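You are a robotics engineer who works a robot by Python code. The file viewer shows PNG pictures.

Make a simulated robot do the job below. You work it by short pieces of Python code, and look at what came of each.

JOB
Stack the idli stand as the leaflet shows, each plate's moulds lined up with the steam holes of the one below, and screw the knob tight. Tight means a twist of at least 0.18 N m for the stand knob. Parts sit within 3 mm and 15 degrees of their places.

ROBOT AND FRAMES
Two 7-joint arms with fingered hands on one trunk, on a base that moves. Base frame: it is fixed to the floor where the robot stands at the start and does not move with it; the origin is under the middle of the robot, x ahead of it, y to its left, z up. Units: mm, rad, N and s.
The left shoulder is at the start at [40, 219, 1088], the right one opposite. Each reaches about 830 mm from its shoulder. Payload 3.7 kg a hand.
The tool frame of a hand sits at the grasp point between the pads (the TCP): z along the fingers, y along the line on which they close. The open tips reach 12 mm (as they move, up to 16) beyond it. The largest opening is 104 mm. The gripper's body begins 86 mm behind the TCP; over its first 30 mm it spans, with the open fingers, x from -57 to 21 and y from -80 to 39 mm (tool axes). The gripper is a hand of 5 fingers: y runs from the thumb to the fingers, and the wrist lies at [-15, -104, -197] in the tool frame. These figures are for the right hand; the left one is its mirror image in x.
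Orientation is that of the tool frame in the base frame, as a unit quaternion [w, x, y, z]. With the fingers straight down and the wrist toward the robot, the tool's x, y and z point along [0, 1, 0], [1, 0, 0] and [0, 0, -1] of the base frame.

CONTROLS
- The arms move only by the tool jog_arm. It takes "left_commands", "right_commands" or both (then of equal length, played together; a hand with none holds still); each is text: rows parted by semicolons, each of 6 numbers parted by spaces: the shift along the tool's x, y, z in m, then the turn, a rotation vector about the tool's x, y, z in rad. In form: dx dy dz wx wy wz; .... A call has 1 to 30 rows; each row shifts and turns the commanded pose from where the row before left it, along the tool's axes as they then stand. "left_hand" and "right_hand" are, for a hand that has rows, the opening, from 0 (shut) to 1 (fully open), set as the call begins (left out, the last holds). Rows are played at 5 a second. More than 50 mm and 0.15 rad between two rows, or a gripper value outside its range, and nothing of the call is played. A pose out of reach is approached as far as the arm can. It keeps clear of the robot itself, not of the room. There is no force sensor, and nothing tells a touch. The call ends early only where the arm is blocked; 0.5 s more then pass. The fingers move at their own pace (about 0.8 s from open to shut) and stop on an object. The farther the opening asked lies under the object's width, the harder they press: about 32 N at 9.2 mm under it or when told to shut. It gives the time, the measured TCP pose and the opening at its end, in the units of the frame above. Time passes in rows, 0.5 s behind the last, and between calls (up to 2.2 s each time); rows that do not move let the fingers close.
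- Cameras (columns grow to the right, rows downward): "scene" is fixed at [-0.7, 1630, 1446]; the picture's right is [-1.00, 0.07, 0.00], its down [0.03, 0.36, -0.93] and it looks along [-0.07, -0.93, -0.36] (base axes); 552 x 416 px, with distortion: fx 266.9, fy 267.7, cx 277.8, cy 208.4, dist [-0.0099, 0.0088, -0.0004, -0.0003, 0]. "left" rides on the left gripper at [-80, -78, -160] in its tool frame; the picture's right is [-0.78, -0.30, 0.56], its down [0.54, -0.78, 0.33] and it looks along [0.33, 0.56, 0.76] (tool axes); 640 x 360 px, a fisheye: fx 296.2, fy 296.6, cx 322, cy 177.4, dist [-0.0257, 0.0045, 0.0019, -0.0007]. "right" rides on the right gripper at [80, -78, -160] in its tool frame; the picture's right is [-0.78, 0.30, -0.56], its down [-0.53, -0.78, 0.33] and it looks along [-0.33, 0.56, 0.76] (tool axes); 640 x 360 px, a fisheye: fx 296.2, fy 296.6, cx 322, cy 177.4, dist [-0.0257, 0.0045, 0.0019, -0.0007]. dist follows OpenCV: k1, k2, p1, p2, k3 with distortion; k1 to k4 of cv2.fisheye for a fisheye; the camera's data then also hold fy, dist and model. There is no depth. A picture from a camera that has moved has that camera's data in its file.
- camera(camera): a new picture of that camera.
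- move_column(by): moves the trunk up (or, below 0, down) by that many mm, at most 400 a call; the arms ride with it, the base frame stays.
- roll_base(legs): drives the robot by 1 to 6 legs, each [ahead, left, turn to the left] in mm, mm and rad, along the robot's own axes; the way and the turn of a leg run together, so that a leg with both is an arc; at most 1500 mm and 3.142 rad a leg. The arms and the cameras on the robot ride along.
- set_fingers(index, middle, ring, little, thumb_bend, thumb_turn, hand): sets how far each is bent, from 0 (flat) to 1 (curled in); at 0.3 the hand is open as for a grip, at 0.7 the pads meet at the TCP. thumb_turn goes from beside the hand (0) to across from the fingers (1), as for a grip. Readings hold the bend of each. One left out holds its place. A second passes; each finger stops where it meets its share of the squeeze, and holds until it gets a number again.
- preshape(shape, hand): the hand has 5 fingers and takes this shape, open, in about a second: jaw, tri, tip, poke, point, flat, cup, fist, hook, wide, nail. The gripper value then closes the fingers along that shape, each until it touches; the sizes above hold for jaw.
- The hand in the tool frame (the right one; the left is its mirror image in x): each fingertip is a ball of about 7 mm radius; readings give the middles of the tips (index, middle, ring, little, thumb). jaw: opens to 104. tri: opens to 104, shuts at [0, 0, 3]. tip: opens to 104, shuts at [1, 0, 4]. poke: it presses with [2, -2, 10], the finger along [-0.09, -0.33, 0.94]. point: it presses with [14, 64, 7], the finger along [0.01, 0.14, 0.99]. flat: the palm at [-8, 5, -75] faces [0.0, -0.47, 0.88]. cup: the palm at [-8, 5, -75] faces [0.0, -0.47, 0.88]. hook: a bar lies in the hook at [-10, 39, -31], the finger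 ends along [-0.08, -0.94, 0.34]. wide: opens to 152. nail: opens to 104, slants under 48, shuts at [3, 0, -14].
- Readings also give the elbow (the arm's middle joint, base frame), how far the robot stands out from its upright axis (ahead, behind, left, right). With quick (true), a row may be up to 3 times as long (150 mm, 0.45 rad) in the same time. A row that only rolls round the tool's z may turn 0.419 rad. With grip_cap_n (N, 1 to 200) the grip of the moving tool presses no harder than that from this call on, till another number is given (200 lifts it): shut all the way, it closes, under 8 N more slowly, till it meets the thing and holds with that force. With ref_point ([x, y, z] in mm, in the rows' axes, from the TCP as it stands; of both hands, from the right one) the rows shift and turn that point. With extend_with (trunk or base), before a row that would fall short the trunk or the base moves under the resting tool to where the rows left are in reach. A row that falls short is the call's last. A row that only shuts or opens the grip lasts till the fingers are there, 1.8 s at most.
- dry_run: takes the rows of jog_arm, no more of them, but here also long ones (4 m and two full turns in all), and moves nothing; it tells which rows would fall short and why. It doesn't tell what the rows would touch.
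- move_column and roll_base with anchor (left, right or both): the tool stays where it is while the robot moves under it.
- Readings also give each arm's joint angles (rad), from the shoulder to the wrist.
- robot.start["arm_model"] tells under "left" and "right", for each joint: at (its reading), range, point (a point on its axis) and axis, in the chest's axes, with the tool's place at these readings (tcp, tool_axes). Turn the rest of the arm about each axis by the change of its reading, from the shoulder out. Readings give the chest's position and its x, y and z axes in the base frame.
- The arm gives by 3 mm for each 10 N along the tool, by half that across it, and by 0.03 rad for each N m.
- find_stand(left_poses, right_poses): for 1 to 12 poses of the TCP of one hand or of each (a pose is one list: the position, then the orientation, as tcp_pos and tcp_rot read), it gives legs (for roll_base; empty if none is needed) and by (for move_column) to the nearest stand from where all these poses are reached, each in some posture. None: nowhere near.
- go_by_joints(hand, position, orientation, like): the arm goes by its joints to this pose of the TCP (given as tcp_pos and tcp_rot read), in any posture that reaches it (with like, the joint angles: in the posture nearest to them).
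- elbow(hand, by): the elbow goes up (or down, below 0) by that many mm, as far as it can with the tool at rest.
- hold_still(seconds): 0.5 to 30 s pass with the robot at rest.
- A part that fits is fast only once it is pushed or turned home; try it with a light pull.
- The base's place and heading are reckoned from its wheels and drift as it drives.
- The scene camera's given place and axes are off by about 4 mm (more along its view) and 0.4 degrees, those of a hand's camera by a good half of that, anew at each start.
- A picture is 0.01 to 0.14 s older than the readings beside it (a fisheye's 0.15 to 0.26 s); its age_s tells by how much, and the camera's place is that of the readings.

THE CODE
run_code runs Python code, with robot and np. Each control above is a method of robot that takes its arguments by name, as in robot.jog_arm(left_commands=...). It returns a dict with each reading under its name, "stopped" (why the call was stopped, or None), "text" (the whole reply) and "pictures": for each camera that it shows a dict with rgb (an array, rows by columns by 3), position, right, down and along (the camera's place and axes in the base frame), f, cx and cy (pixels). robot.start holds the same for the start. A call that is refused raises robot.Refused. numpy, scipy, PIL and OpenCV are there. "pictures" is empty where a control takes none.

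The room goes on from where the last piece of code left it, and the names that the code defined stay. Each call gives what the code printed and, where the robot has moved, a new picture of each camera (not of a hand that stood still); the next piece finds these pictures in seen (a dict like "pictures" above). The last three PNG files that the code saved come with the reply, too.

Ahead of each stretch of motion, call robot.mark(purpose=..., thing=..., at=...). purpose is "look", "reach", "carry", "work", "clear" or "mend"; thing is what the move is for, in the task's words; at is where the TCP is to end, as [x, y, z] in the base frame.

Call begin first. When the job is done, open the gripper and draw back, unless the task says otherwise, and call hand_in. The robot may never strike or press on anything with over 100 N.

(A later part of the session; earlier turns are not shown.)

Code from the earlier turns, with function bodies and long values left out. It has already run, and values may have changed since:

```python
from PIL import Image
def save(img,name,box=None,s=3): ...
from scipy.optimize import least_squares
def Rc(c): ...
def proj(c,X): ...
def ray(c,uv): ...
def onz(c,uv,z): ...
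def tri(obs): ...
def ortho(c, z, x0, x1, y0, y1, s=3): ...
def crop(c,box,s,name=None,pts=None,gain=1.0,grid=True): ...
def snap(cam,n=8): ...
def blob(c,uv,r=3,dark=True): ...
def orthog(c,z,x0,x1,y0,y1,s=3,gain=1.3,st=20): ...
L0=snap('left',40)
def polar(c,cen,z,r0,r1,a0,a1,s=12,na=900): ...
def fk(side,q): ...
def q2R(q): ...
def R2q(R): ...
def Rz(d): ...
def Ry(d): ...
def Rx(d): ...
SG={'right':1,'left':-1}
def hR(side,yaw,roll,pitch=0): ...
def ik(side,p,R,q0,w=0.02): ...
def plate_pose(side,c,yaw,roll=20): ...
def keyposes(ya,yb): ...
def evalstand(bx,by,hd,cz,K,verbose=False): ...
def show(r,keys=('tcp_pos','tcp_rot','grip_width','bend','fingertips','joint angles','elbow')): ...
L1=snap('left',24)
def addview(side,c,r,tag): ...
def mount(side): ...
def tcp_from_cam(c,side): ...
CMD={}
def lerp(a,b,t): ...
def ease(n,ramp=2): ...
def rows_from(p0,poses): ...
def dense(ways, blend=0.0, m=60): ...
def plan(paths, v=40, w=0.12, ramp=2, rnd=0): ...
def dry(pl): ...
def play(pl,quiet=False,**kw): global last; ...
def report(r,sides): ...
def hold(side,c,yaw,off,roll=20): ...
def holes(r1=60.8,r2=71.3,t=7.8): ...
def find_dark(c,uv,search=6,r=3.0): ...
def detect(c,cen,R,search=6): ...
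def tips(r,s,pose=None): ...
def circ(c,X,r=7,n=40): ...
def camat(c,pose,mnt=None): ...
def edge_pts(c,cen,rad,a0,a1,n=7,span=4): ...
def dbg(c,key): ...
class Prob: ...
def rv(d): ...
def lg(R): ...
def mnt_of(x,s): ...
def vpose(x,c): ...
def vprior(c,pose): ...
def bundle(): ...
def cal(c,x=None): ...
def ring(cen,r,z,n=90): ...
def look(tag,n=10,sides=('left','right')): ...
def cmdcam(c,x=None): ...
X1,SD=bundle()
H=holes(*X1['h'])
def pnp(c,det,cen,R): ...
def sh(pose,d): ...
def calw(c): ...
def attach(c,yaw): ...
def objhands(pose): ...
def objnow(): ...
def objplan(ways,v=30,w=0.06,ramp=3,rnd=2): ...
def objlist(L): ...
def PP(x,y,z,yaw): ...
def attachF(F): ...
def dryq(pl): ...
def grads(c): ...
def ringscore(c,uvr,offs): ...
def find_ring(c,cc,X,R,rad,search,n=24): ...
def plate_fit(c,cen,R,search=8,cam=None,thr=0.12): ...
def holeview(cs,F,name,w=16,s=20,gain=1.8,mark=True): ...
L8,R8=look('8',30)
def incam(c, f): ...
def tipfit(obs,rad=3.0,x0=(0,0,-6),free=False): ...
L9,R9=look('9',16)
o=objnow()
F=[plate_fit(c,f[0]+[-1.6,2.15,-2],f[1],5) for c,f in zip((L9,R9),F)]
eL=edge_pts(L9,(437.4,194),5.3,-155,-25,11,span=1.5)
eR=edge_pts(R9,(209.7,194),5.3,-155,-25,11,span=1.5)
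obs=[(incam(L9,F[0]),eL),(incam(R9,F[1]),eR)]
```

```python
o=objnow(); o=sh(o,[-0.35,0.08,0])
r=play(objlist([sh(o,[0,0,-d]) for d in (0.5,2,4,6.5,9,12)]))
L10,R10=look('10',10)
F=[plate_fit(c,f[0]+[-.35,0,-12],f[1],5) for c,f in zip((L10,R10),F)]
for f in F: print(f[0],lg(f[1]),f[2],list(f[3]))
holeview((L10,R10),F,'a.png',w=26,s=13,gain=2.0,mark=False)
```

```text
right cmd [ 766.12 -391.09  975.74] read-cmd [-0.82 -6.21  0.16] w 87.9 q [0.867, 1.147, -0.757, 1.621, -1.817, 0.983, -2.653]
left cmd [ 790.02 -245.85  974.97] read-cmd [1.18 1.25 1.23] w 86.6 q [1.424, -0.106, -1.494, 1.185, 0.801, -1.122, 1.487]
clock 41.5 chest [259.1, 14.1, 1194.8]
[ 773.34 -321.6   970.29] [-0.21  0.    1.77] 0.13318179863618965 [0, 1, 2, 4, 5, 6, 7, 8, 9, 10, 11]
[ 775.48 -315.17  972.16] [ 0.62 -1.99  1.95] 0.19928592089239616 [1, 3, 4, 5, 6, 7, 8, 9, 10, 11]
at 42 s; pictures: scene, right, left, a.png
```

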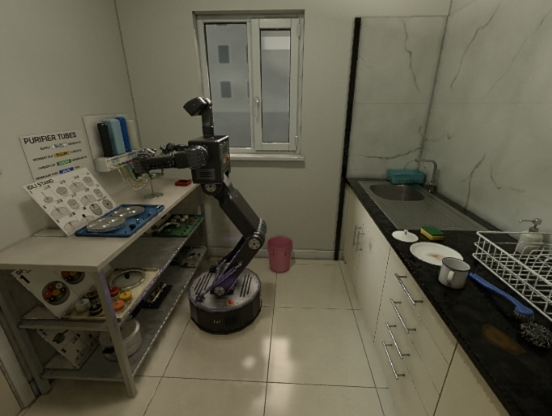

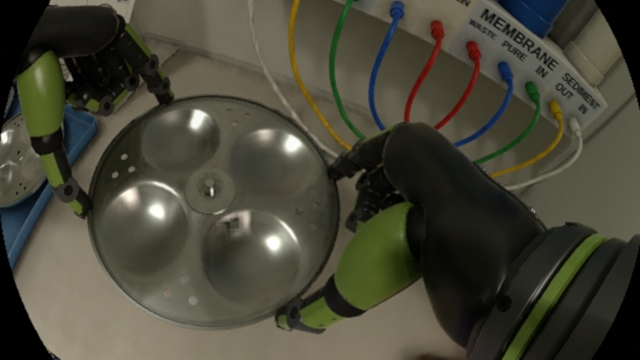

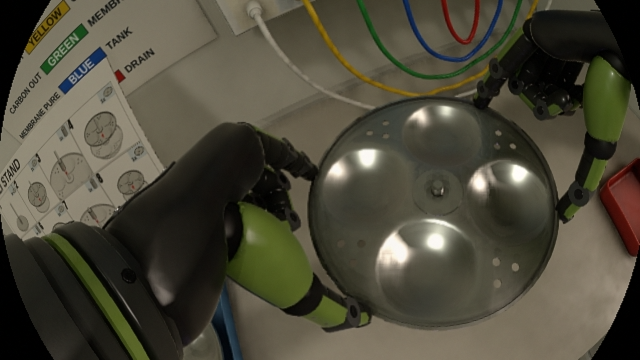

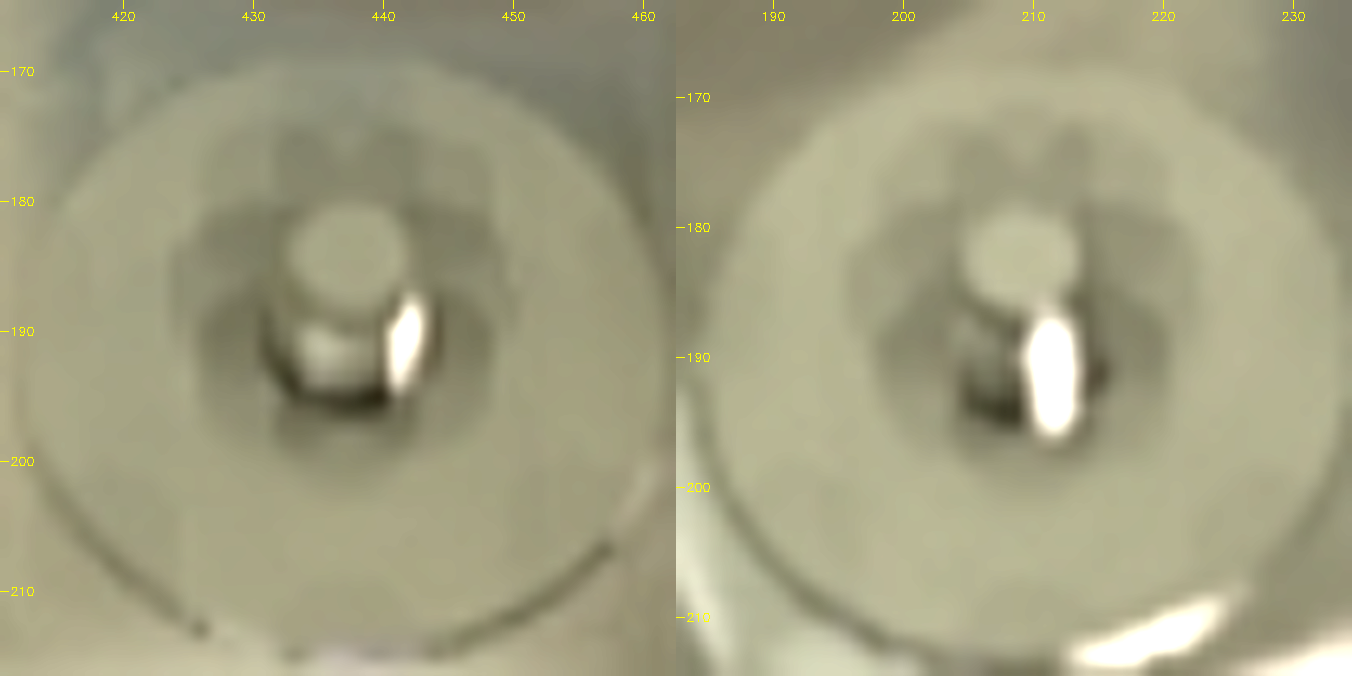

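```python
o=objnow(); print(o[0])
pl=objplan([(np.r_[o[0][:2],844.5],o[1])],v=16,ramp=3,rnd=0)
t=dryq(pl); print(len(pl['left']),t)
if t.startswith('every'):
    dz=844.5-o[0][2]; Fp=F
    r=play(pl); show(r,('grip_width','fingertips'))
    L11,R11=look('11',10)
    F=[plate_fit(c,f[0]+[0,0,dz],f[1],6) for c,f in zip((L11,R11),Fp)]
    for f,g in zip(F,Fp): print(f[0],f[0]-g[0]-[0,0,dz],lg(f[1]),f[2],list(f[3]))
```

```text
[ 772.65 -319.77  972.  ]
11 every row is in reach
right cmd [ 766.12 -391.09  848.24] read-cmd [ 0.68 -6.61  4.36] w 87.2 q [0.674, 1.052, -0.827, 1.466, -1.868, 0.705, -2.756]
left cmd [ 790.02 -245.85  847.47] read-cmd [2.18 1.35 4.23] w 86.9 q [1.196, -0.155, -1.593, 0.995, 0.609, -0.902, 1.525]
clock 46.7 chest [257.2, 14.5, 1199.3]
stopped None clock 46.7
  left grip_width 86.9
  left fingertips [[0.3, 52.6, 4.4], [8.8, -3.7, -46.4], [24.8, -7.0, -54.9], [35.9, -8.1, -61.8], [-0.7, -58.5, 1.2]]
  right grip_width 87.2
  right fingertips [[0.3, 51.9, 4.2], [-8.7, -4.2, -47.0], [-25.5, -6.9, -54.5], [-36.1, -8.2, -61.1], [-1.1, -59.0, 0.9]]
  base [253.7, 15.7, -0.123] chest [257.2, 14.5, 1199.3]
[ 773.09 -321.88  846.28] [-0.25 -0.28  3.49] [-0.54  0.27  1.84] 0.12234899575402357 [0, 1, 2, 3, 4, 5, 6, 7, 8, 9, 10, 11]
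[ 775.99 -314.71  845.17] [0.51 0.46 0.51] [-0.19 -0.49  2.08] 0.10958153196745325 [0, 1, 2, 3, 4, 5, 6, 7, 8, 9, 10, 11]
at 47 s; pictures: scene, right, left
```

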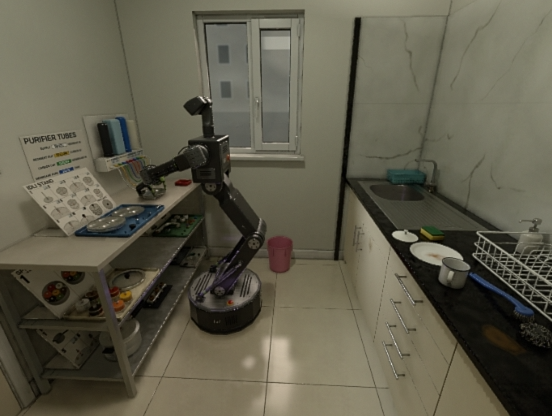

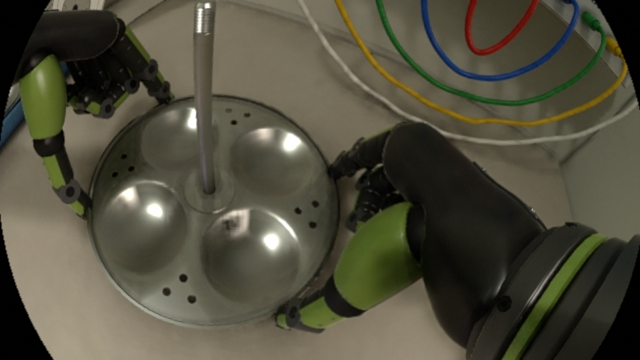

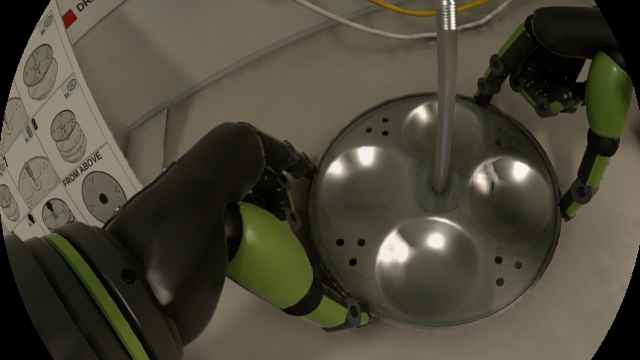

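```python
ROD=np.array([774.3,-319.3,980.])
for c,f in zip((L11,R11),F):
    cc=incam(c,f); print(proj(cc,[[0,0,z] for z in (110,115,120,125,130,135)]))
Image.fromarray(np.hstack([crop(L11,(420,0,475,60),10,gain=1.5),crop(R11,(178,0,233,60),10,gain=1.5)])).save('a.png')
for pos,yaw,roll in (((790,-450,935),-10,35),((800,-450,920),-12,35),((800,-440,920),-15,30),((790,-440,930),-12,25)):
    cc=camat(R11,(np.array(pos,float),hR('right',yaw,roll)),mnt_of(X1,'right')); print(pos,cc['position'],proj(cc,[ROD,ROD+[0,0,30],ROD-[0,0,130],ROD+[0,30,20]]).tolist())
SP={k:X1[k].copy() for k in ('s1','s2','s3','s4')}
def pinch(c,yaw,roll=30,side='left',tz=4.5):
    R=hR(side,yaw,roll); return np.array(c,float)-R@np.array([0,0,tz]),R
OBS=(np.array([795,-445,925.]),hR('right',-14,30))
ey=Rz(-9.3)@np.array([0,1.,0])
def away(d,z): return {s:sh(CMD[s],-SG[s]*ey*d+[0,0,z]) for s in SG}
a1,a2,a3=away(5,3),away(12,4),away(18,14)
rel={s:[a1[s],a2[s],a3[s]] for s in SG}
keep=dict(CMD); CMD.update(a3)
pl2=plan({'left':[(np.array([770,-150,915.]),hR('left',-9,22)),pinch(SP['s4']+[0,-50,55],-8,30),pinch(SP['s4']+[0,0,25],-8,30)],'right':[lerp(a3['right'],OBS,0.5),OBS,OBS]},v=42,ramp=2,rnd=1)
CMD.update(keep)
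print(len(pl2['left']),dryq({s:rel[s]+pl2[s] for s in SG}))
```

```text
[[447.13  46.19]
 [447.01  35.32]
 [446.75  23.97]
 [446.35  12.13]
 [445.77  -0.18]
 [445.   -12.94]]
[[201.18  48.1 ]
 [201.37  37.43]
 [201.68  26.28]
 [202.15  14.65]
 [202.77   2.57]
 [203.59  -9.97]]
(790, -450, 935) [ 708.25 -461.21 1110.34] [[111.19059119586771, 187.49359133666474], [87.05587271003341, 158.15232384614717], [183.2734919852782, 260.75497983574655], [68.9872228745269, 164.27098044956]]
(800, -450, 920) [ 717.91 -458.35 1095.34] [[89.96340999284251, 193.9075251636112], [61.61134455770622, 162.30665637964026], [173.66621778015988, 269.54359073725254], [45.40734707463025, 169.8695001247001]]
(800, -440, 920) [ 721.56 -429.19 1096.87] [[94.33099054669219, 199.75475555402858], [64.77623221723559, 166.18677649478383], [173.22221370523243, 272.54329588909974], [41.59034511694256, 173.3386141666071]]
(790, -440, 930) [ 714.32 -418.19 1107.05] [[109.66544301697664, 176.6390177109044], [86.9021547281188, 142.23942977250056], [170.5307085917046, 252.58763238440136], [58.349836149250905, 146.67252481055644]]
14 every row is in reach
at 49 s; pictures: scene, a.png
```

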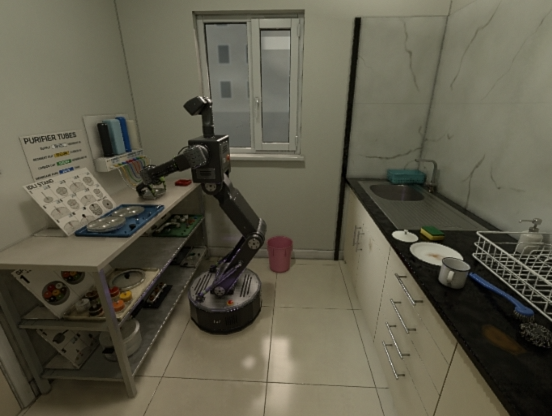

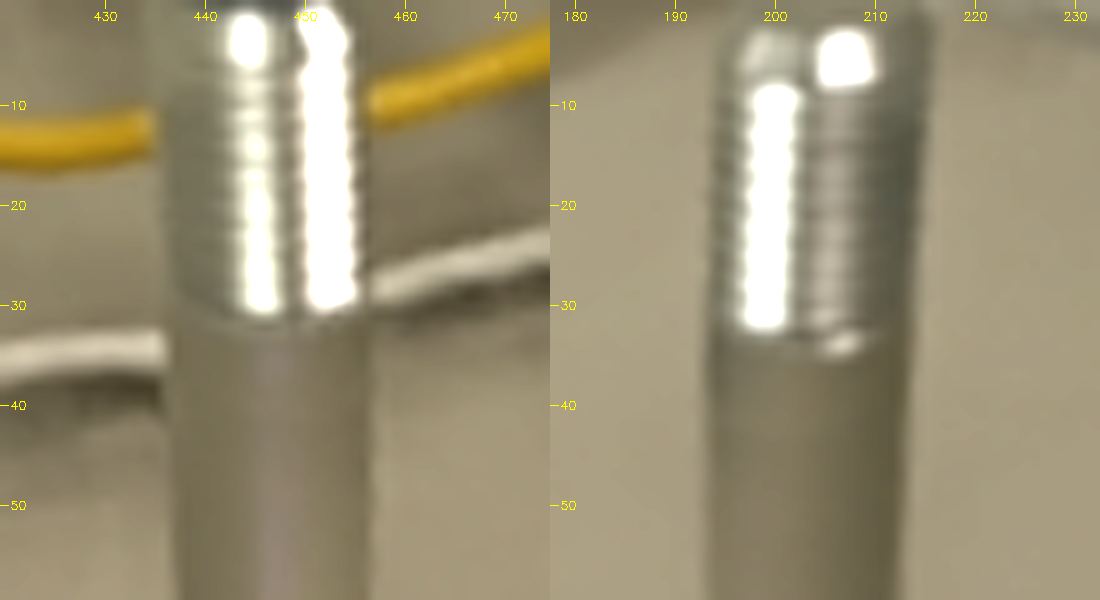

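```python
robot.mark(purpose='clear',thing='idli plate',at=CMD['left'][0].tolist() if False else rel['left'][-1][0].round().tolist())
r=play(rel,left_hand=1.0,right_hand=1.0); show(r,('grip_width','bend'))
robot.mark(purpose='reach',thing='spacer',at=pinch(SP['s4']+[0,0,-8],-8)[0].round().tolist())
r=play(pl2,left_hand=0.33); show(r,('grip_width','bend','fingertips'))
L12,R12=look('12',12)
cc=cmdcam(L12); u,v=proj(cc,SP['s4'])[0]; print(u,v)
crop(L12,(int(u)-70,int(v)-70,int(u)+70,min(360,int(v)+70)),7,'a.png',gain=1.8,pts=proj(cc,np.vstack([ring(SP['s4'],9,SP['s4'][2],24),tips(r,'left')[[0,4]]])))
f=plate_fit(R12,np.array([774.3,-319.3,848]),Rz(2),10); print(f[0],lg(f[1]),f[2],list(f[3]))
```

```text
right cmd [ 763.21 -408.85  862.24] read-cmd [-0.81 -1.85  1.76] w 99.9 q [0.677, 1.087, -0.813, 1.473, -1.817, 0.717, -2.791]
left cmd [ 792.93 -228.09  861.47] read-cmd [-0.53 -0.01  1.43] w 91.0 q [1.232, -0.082, -1.606, 1.112, 0.634, -0.93, 1.548]
clock 51.0 chest [259.9, 14.5, 1196.8]
stopped None clock 51.0
  left grip_width 91.0
  left bend [0.32, 0.93, 0.95, 0.96, 0.34, 0.97]
  right grip_width 99.9
  right bend [0.32, 0.93, 0.95, 0.96, 0.33, 0.97]
  base [253.7, 15.7, -0.123] chest [259.9, 14.5, 1196.8]
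left cmd [685.7  194.81 880.19] read-cmd [0.6  0.49 1.51] w 36.2 q [1.084, 1.393, -1.618, 2.143, 0.785, -0.414, 1.286]
right cmd [ 795. -445.  925.] read-cmd [ 0.9 -0.5  0. ] w 99.9 q [0.817, 1.03, -0.728, 1.227, -1.569, 0.874, -2.95]
clock 54.8 chest [258.3, 17.7, 1198.7]
stopped None clock 54.8
  left grip_width 36.2
  left bend [0.56, 0.93, 0.95, 0.96, 0.55, 1.0]
  left fingertips [[0.6, 23.8, 3.4], [8.8, -3.7, -46.4], [24.8, -7.0, -54.9], [37.2, -8.2, -61.0], [0.0, -25.1, 2.9]]
  right grip_width 99.9
  right bend [0.33, 0.93, 0.95, 0.96, 0.33, 0.97]
  right fingertips [[1.3, 53.9, 4.4], [-8.7, -4.2, -47.0], [-25.5, -6.9, -54.5], [-36.1, -8.2, -61.1], [0.2, -58.4, 1.3]]
  base [253.7, 15.7, -0.123] chest [258.3, 17.7, 1198.7]
333.78447099990615 244.31658778348455
[ 774.14 -319.87  850.67] [0.35 0.14 5.78] 0.11204172725071104 [0, 1, 2, 3, 4, 5, 6, 7, 8, 9, 10, 11]
at 55 s; pictures: scene, right, left, a.png
```

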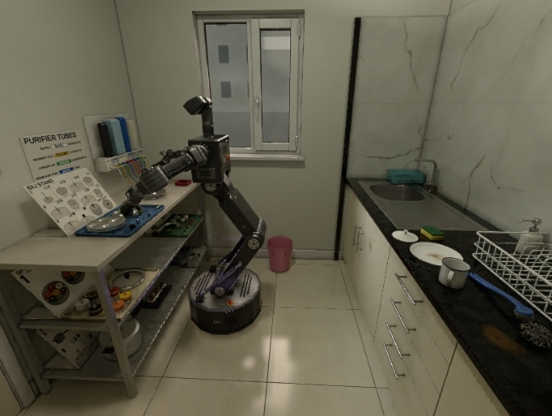

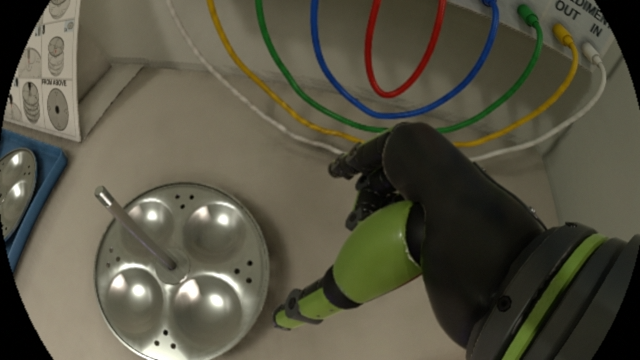

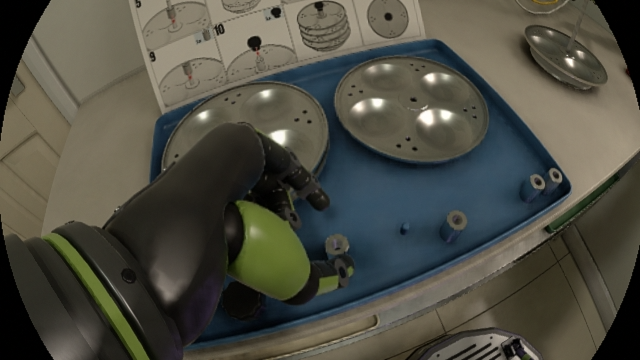

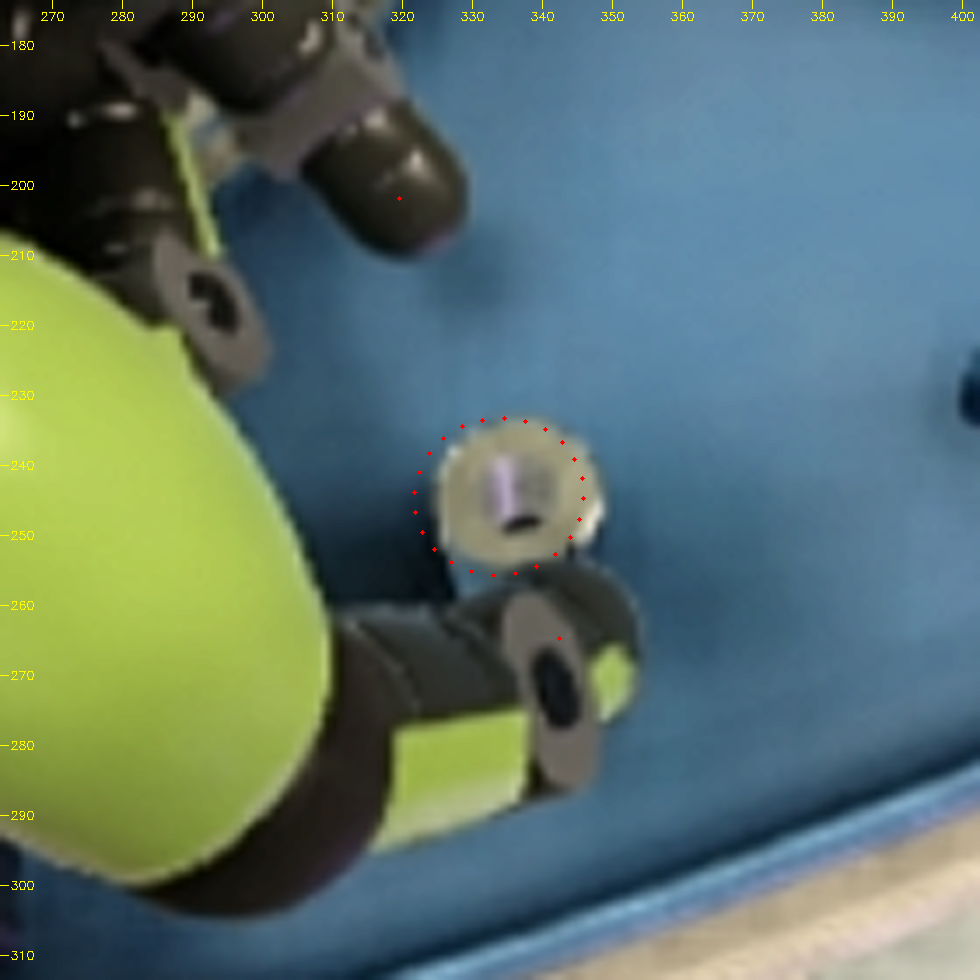

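```python
cc=cmdcam(L12)
def topfit(c,cc,X,rad=8.8,search=5):
    uv,s=find_ring(c,cc,X,np.eye(3),rad,search,n=40); return onz(cc,uv,X[2])[0],uv,s
for k in SP:
    X,uv,s=topfit(L12,cc,SP[k]-[0,0,1]); X2,uv2,s2=topfit(L12,cc,X,4.4,2); print(k,SP[k],X,uv,round(s,2),X2)
f=plate_fit(L12,np.array([800,36,840.]),Rz(2.5),10); print('A low',f[0],lg(f[1]),f[2],list(f[3]))
crop(L12,(390,150,590,260),7,'a.png',gain=2.0)
crop(L12,(200,250,320,340),10,'b.png',gain=3.0)
crop(L12,(510,10,625,100),10,'c.png',gain=1.6);
```

```text
s1 [632.88 -29.55 851.03] [634.3  -31.38 850.03] [555.38 174.87] 1.15 [634.54 -31.63 850.03]
s2 [640.04  -1.37 851.1 ] [641.33  -3.03 850.1 ] [537.28 181.34] 0.96 [641.45  -3.47 850.1 ]
s3 [655.47  99.24 851.13] [655.66  97.26 850.13] [456.88 219.62] 0.58 [655.98  97.15 850.13]
s4 [685.39 192.58 851.29] [684.99 190.76 850.29] [336.28 244.18] 0.65 [684.62 190.89 850.29]
A low [807.98  20.91 841.05] [ 1.62  1.29 -0.6 ] 0.2923995295887411 [1, 2, 5, 8, 10]
at 55 s; pictures: a.png, b.png, c.png
```

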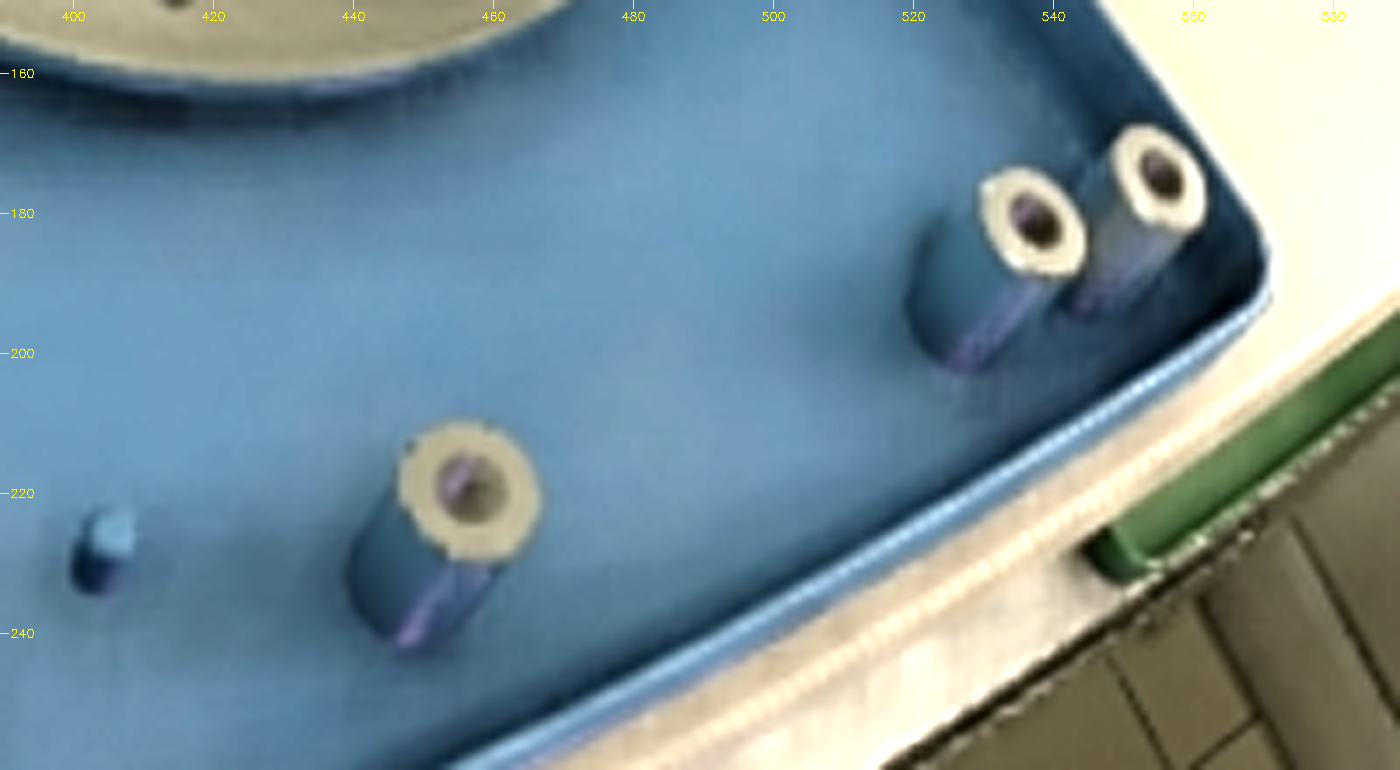

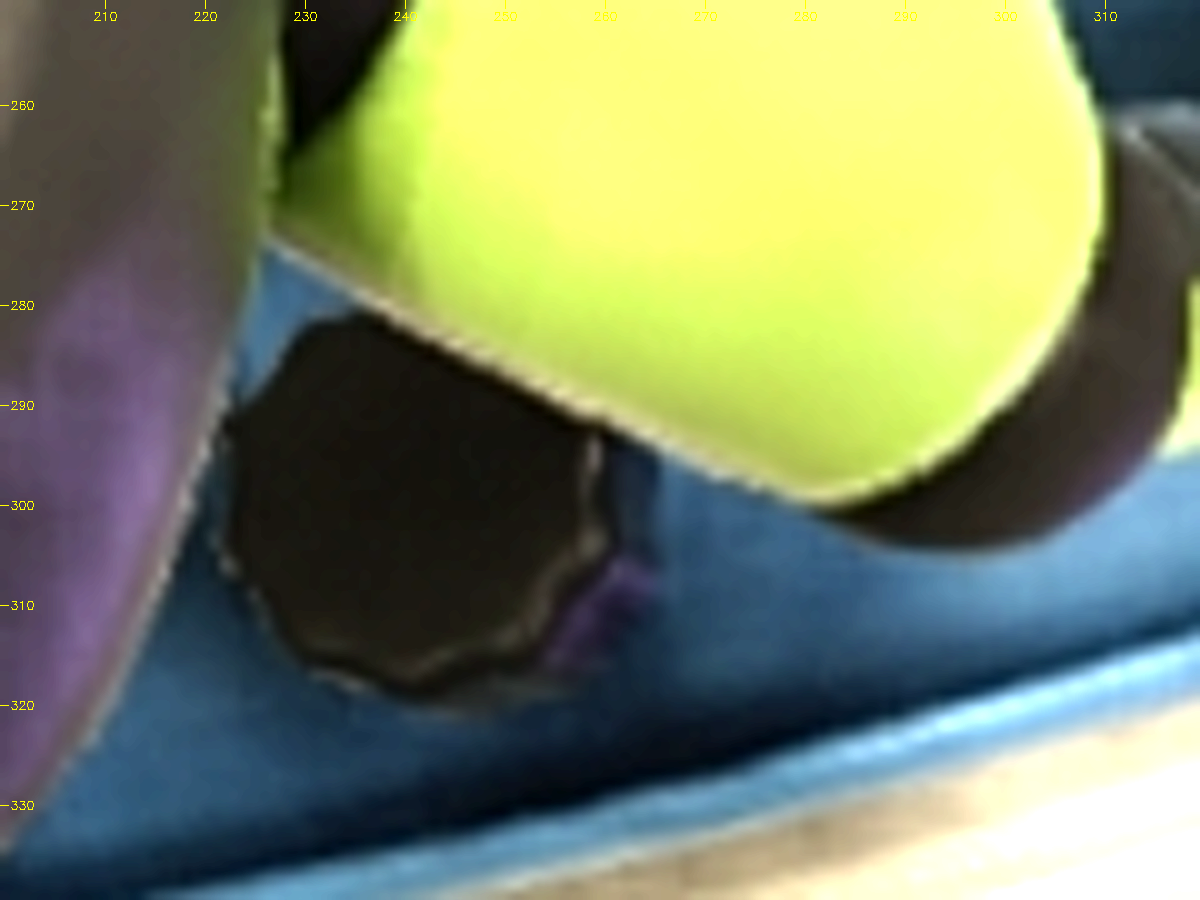

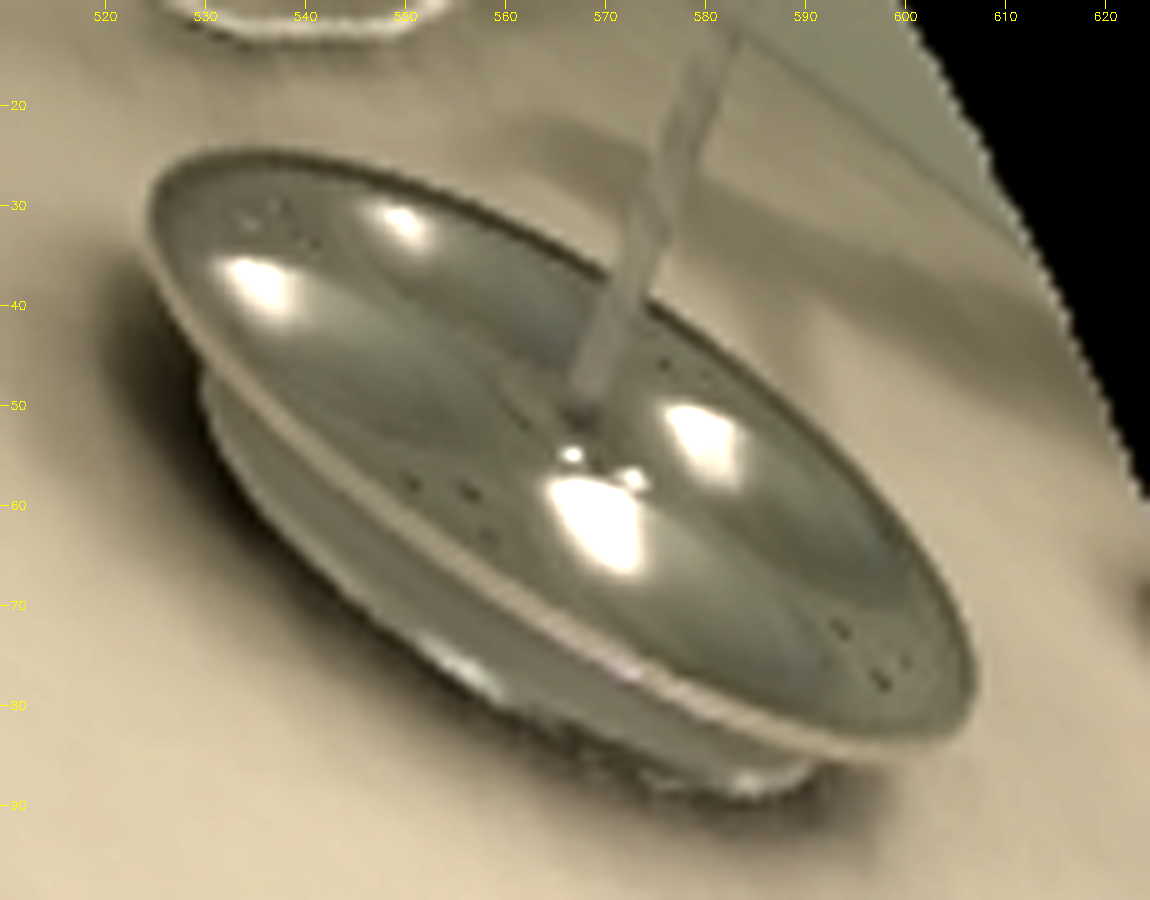

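```python
def plate_search(c,cen,cam=None,angs=np.arange(-45,45,1.5),search=6):
    cc=cam or cmdcam(c); g=np.arange(-search,search+.01,1); offs=np.array(np.meshgrid(g,g)).reshape(2,-1).T; t=np.linspace(0,2*np.pi,12,endpoint=False); best=[]
    for a in angs:
        R=Rz(a); best.append(sum(ringscore(c,proj(cc,cen+R@h+2.3*np.c_[np.cos(t),np.sin(t),0*t]),offs) for h in H).max())
    a=angs[int(np.argmax(best))]; return plate_fit(c,cen,Rz(a),search,cam)
f=plate_search(L12,np.array([800,34.5,839.])); print('A low',f[0],lg(f[1]),f[2],list(f[3]))
s3=np.array([655.7,97.25,850.1]); s2=np.array([641.3,-3.1,850.1])
pts=np.vstack([ring(s,9,z,30) for s in (s3,s2) for z in (850.1,824)])
crop(L12,(425,155,575,255),9,'a.png',gain=2.0,pts=proj(cc,pts))
# front wall top edge, from two views
c1=cal(L1); 
print('wall L12',onz(cc,[(470,252),(500,236),(540,211.5),(560,198)],839),onz(cc,[(470,252),(500,236),(540,211.5),(560,198)],835))
Image.fromarray(np.hstack([orthog(c,838,590,700,-70,130,4,gain=1.8,st=10) for c in (cc,calw(L0))])).save('b.png')
```

```text
A low [800.61  34.51 834.47] [ -0.22   0.3  -42.33] 0.11060477959917024 [0, 1, 2, 3, 4, 5, 6, 7, 8, 9, 10, 11]
wall L12 [[628.63  98.32 839.  ]
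 [624.32  64.94 839.  ]
 [617.82   9.03 839.  ]
 [613.77 -26.48 839.  ]] [[628.99  96.16 835.  ]
 [624.6   62.17 835.  ]
 [617.98   5.24 835.  ]
 [613.85 -30.92 835.  ]]
at 55 s; pictures: a.png, b.png
```

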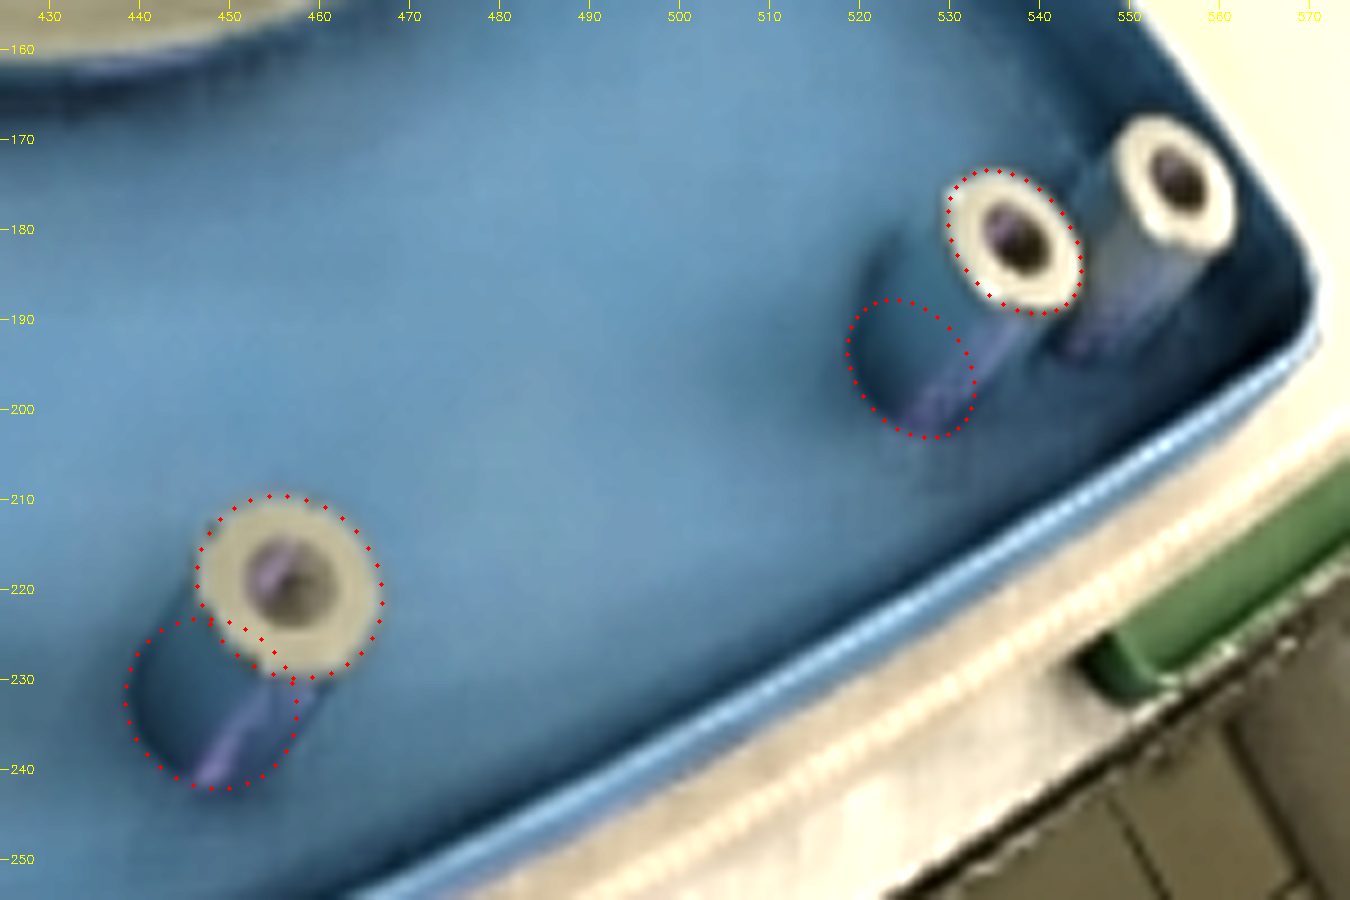

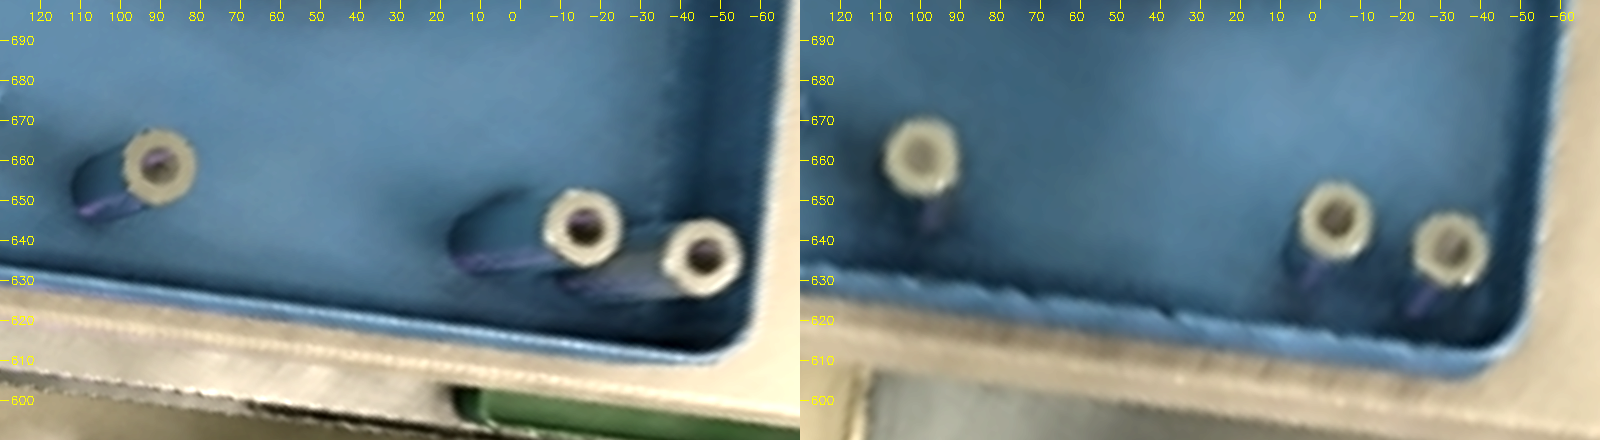

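```python
def pinch(c,yaw,roll=30,side='left'):
    R=hR(side,yaw,roll); return np.array(c,float)-R@np.array([0,-0.5,3.3]),R
g=np.array([684.8,191.3,843.3])
r=play(plan({'left':[pinch(g+[0,0,14],-8),pinch(g,-8)]},v=14,ramp=1))
r=play({'left':[CMD['left']]*1},left_hand=0.0,grip_cap_n=10); show(r,('grip_width','bend','fingertips'))
L13,=look('13',8,('left',)); cc=cmdcam(L13)
X,uv,s=topfit(L13,cc,np.array([684.8,190.8,850.3])); print(X,uv,s,tips(r,'left')[[0,4]])
crop(L13,(280,180,380,280),9,'a.png',gain=1.8,pts=proj(cc,ring(X,9,X[2],24)));
```

```text
left cmd [685.52 192.86 846.16] read-cmd [-0.02  0.34  0.24] w 36.2 q [0.967, 1.333, -1.595, 2.077, 0.606, -0.365, 1.41]
clock 56.0 chest [258.4, 17.6, 1198.7]
left cmd [685.52 192.86 846.16] read-cmd [0.38 0.04 0.74] w 12.4 q [0.967, 1.333, -1.595, 2.077, 0.604, -0.367, 1.41]
clock 58.1 chest [258.6, 17.5, 1198.7]
stopped None clock 58.1
  left grip_width 12.4
  left bend [0.66, 0.96, 0.99, 1.0, 0.64, 1.0]
  left fingertips [[-0.8, 10.3, 4.4], [8.7, -3.1, -52.3], [24.7, -7.9, -61.2], [35.6, -8.0, -66.9], [0.5, -14.7, 1.8]]
  right grip_width 99.9
  right bend [0.33, 0.93, 0.95, 0.96, 0.33, 0.97]
  right fingertips [[1.3, 53.9, 4.4], [-8.7, -4.2, -47.0], [-25.5, -6.9, -54.5], [-36.1, -8.2, -61.1], [0.2, -58.4, 1.3]]
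  base [253.7, 15.7, -0.123] chest [258.6, 17.5, 1198.7]
[684.47 195.05 850.3 ] [324.98 229.95] 0.8067590097679143 [[695.32 188.57 842.75]
 [670.9  194.45 844.35]]
at 58 s; pictures: scene, left, a.png
```

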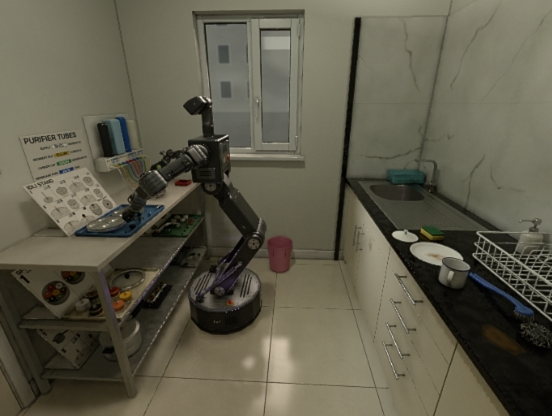

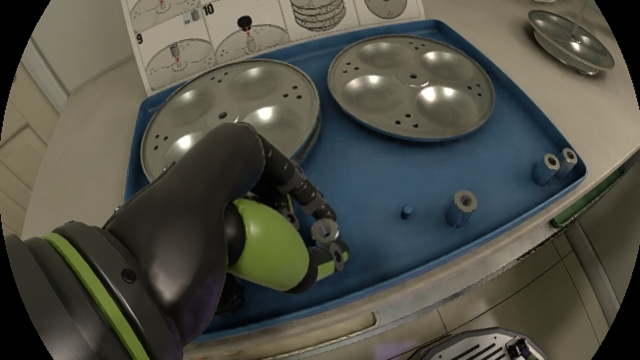

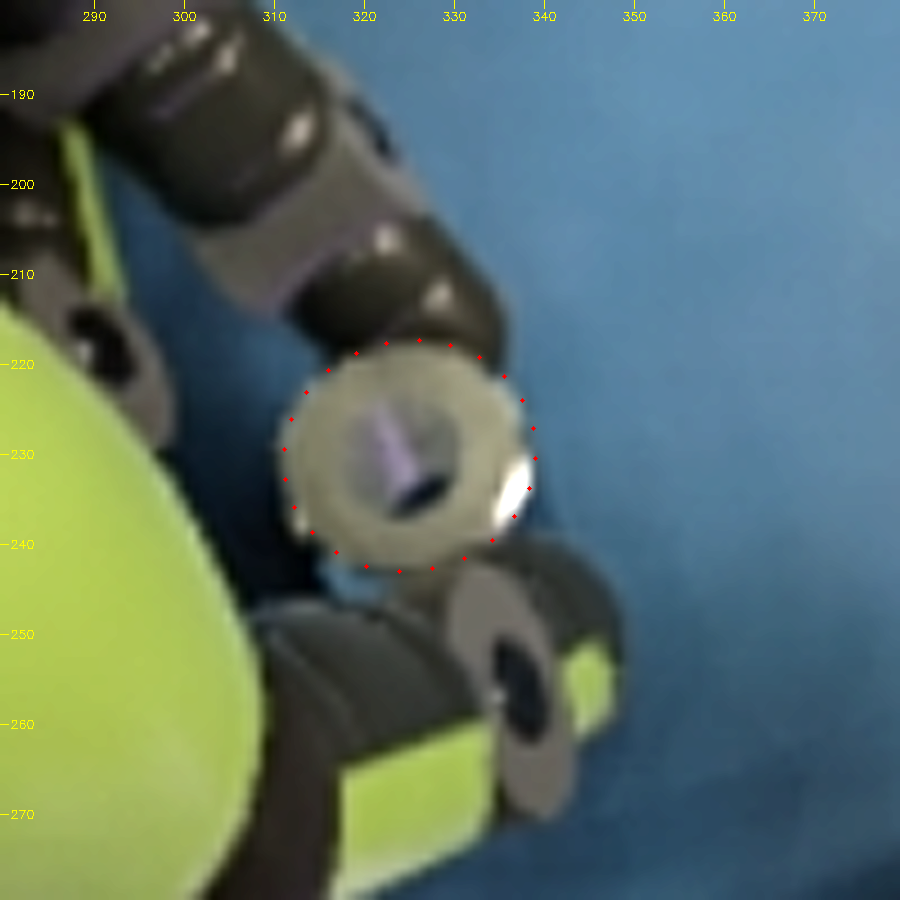

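```python
robot.mark(purpose='carry',thing='spacer',at=[775,-317,873])
p0=CMD['left']
r=play({'left':[sh(p0,[0,-0.4*min(z,8)/8*2,z]) for z in (3,9,17,27,38)]}); show(r,('grip_width','bend','fingertips'))
L14,=look('14',12,('left',)); cc=cmdcam(L14)
X,uv,s=topfit(L14,cc,X+[0,-0.8,38]); print(X,uv,s,tips(r,'left')[[0,4]])
crop(L14,(290,195,360,265),14,'a.png',gain=1.8,pts=proj(cc,np.vstack([ring(X,9,X[2],24),tips(r,'left')[[0,4]]])));
```

```text
left cmd [685.52 192.06 884.16] read-cmd [-0.82 -0.76  0.14] w 12.7 q [1.059, 1.384, -1.588, 2.155, 0.768, -0.436, 1.306]
clock 59.6 chest [258.3, 17.7, 1198.7]
stopped None clock 59.6
  left grip_width 12.7
  left bend [0.67, 1.0, 1.0, 1.0, 0.63, 1.0]
  left fingertips [[-0.8, 10.3, 4.4], [9.0, -2.2, -58.8], [25.2, -5.5, -63.9], [37.0, -4.6, -71.3], [0.5, -14.7, 1.8]]
  right grip_width 99.9
  right bend [0.33, 0.93, 0.95, 0.96, 0.33, 0.97]
  right fingertips [[1.3, 53.9, 4.4], [-8.7, -4.2, -47.0], [-25.5, -6.9, -54.5], [-36.1, -8.2, -61.1], [0.2, -58.4, 1.3]]
  base [253.7, 15.7, -0.123] chest [258.3, 17.7, 1198.7]
[684.59 195.11 888.3 ] [323.69 230.36] 0.7071307284596275 [[695.32 187.77 880.75]
 [670.9  193.65 882.35]]
at 60 s; pictures: scene, left, a.png
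```

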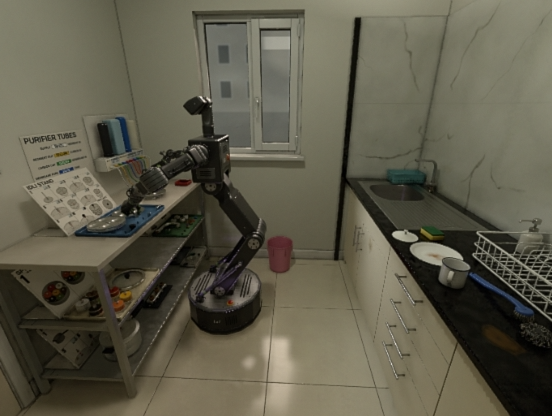

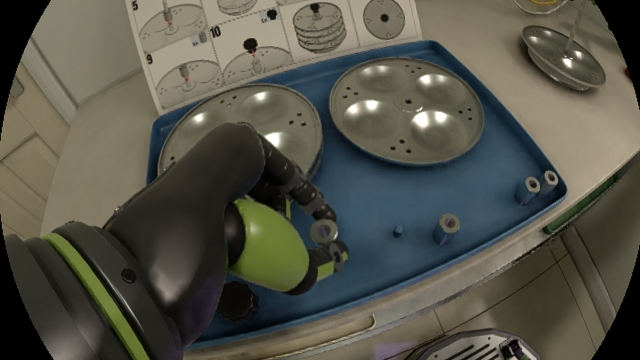

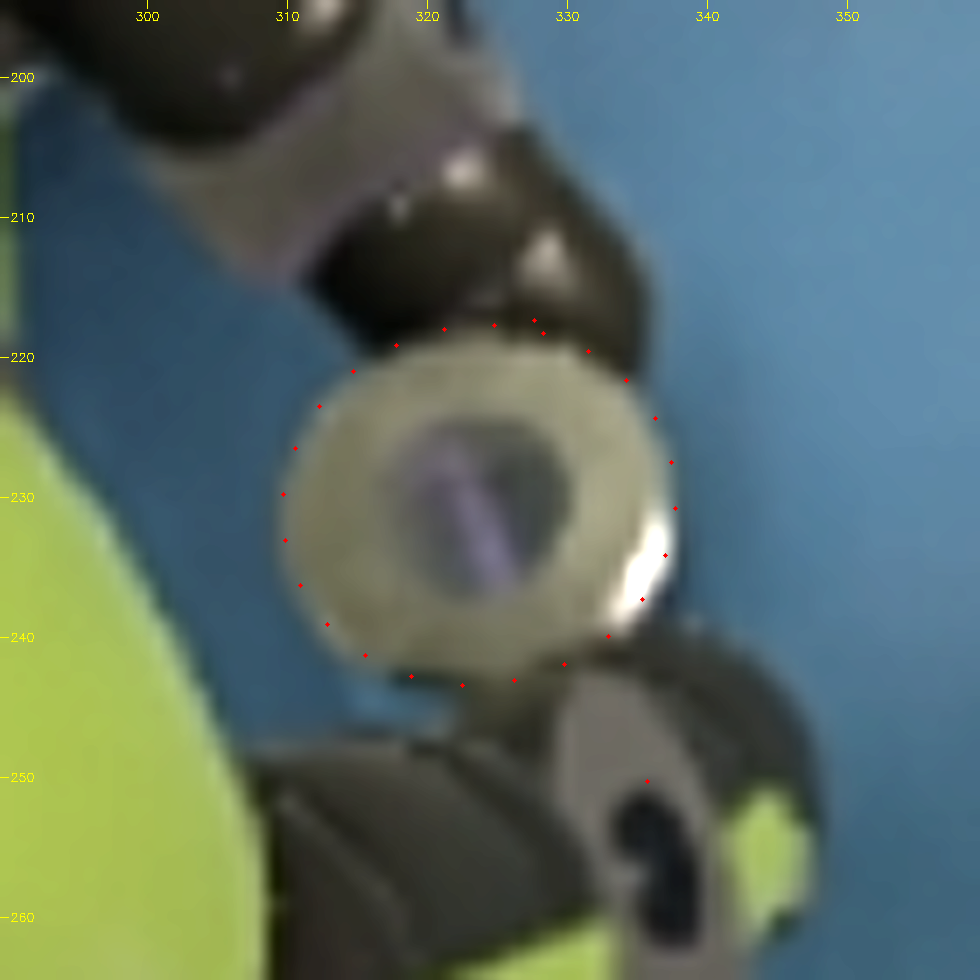

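```python
W=[pinch([700,110,960],-9,27),pinch([765,-230,1008],-10,21),pinch([774.3,-293,1008],-10,21)]
pl=plan({'left':W},v=46,ramp=3,rnd=2); print(len(pl['left']),dryq(pl))
r=play(pl); show(r,('grip_width','fingertips'))
L15,R15=look('15',16)
crop(R15,(20,120,140,250),9,'a.png',gain=1.8)
crop(L15,(295,195,425,345),8,'b.png',gain=1.8);
```

```text
15 every row is in reach
left cmd [ 775.   -291.92 1011.08] read-cmd [-0.1  -1.38  2.12] w 13.0 q [1.504, -0.253, -1.489, 1.019, 0.915, -1.107, 1.454]
clock 63.7 chest [258.0, 12.9, 1197.3]
stopped None clock 63.7
  left grip_width 13.0
  left fingertips [[-1.0, 10.1, 3.9], [9.0, -2.2, -58.8], [25.0, -4.2, -65.5], [37.0, -4.6, -71.3], [-2.3, -13.7, 1.7]]
  right grip_width 99.9
  right fingertips [[1.3, 53.9, 4.4], [-8.7, -4.2, -47.0], [-25.5, -6.9, -54.5], [-36.1, -8.2, -61.1], [0.2, -58.4, 1.3]]
  base [253.7, 15.7, -0.123] chest [258.0, 12.9, 1197.3]
at 64 s; pictures: scene, left, a.png, b.png
```

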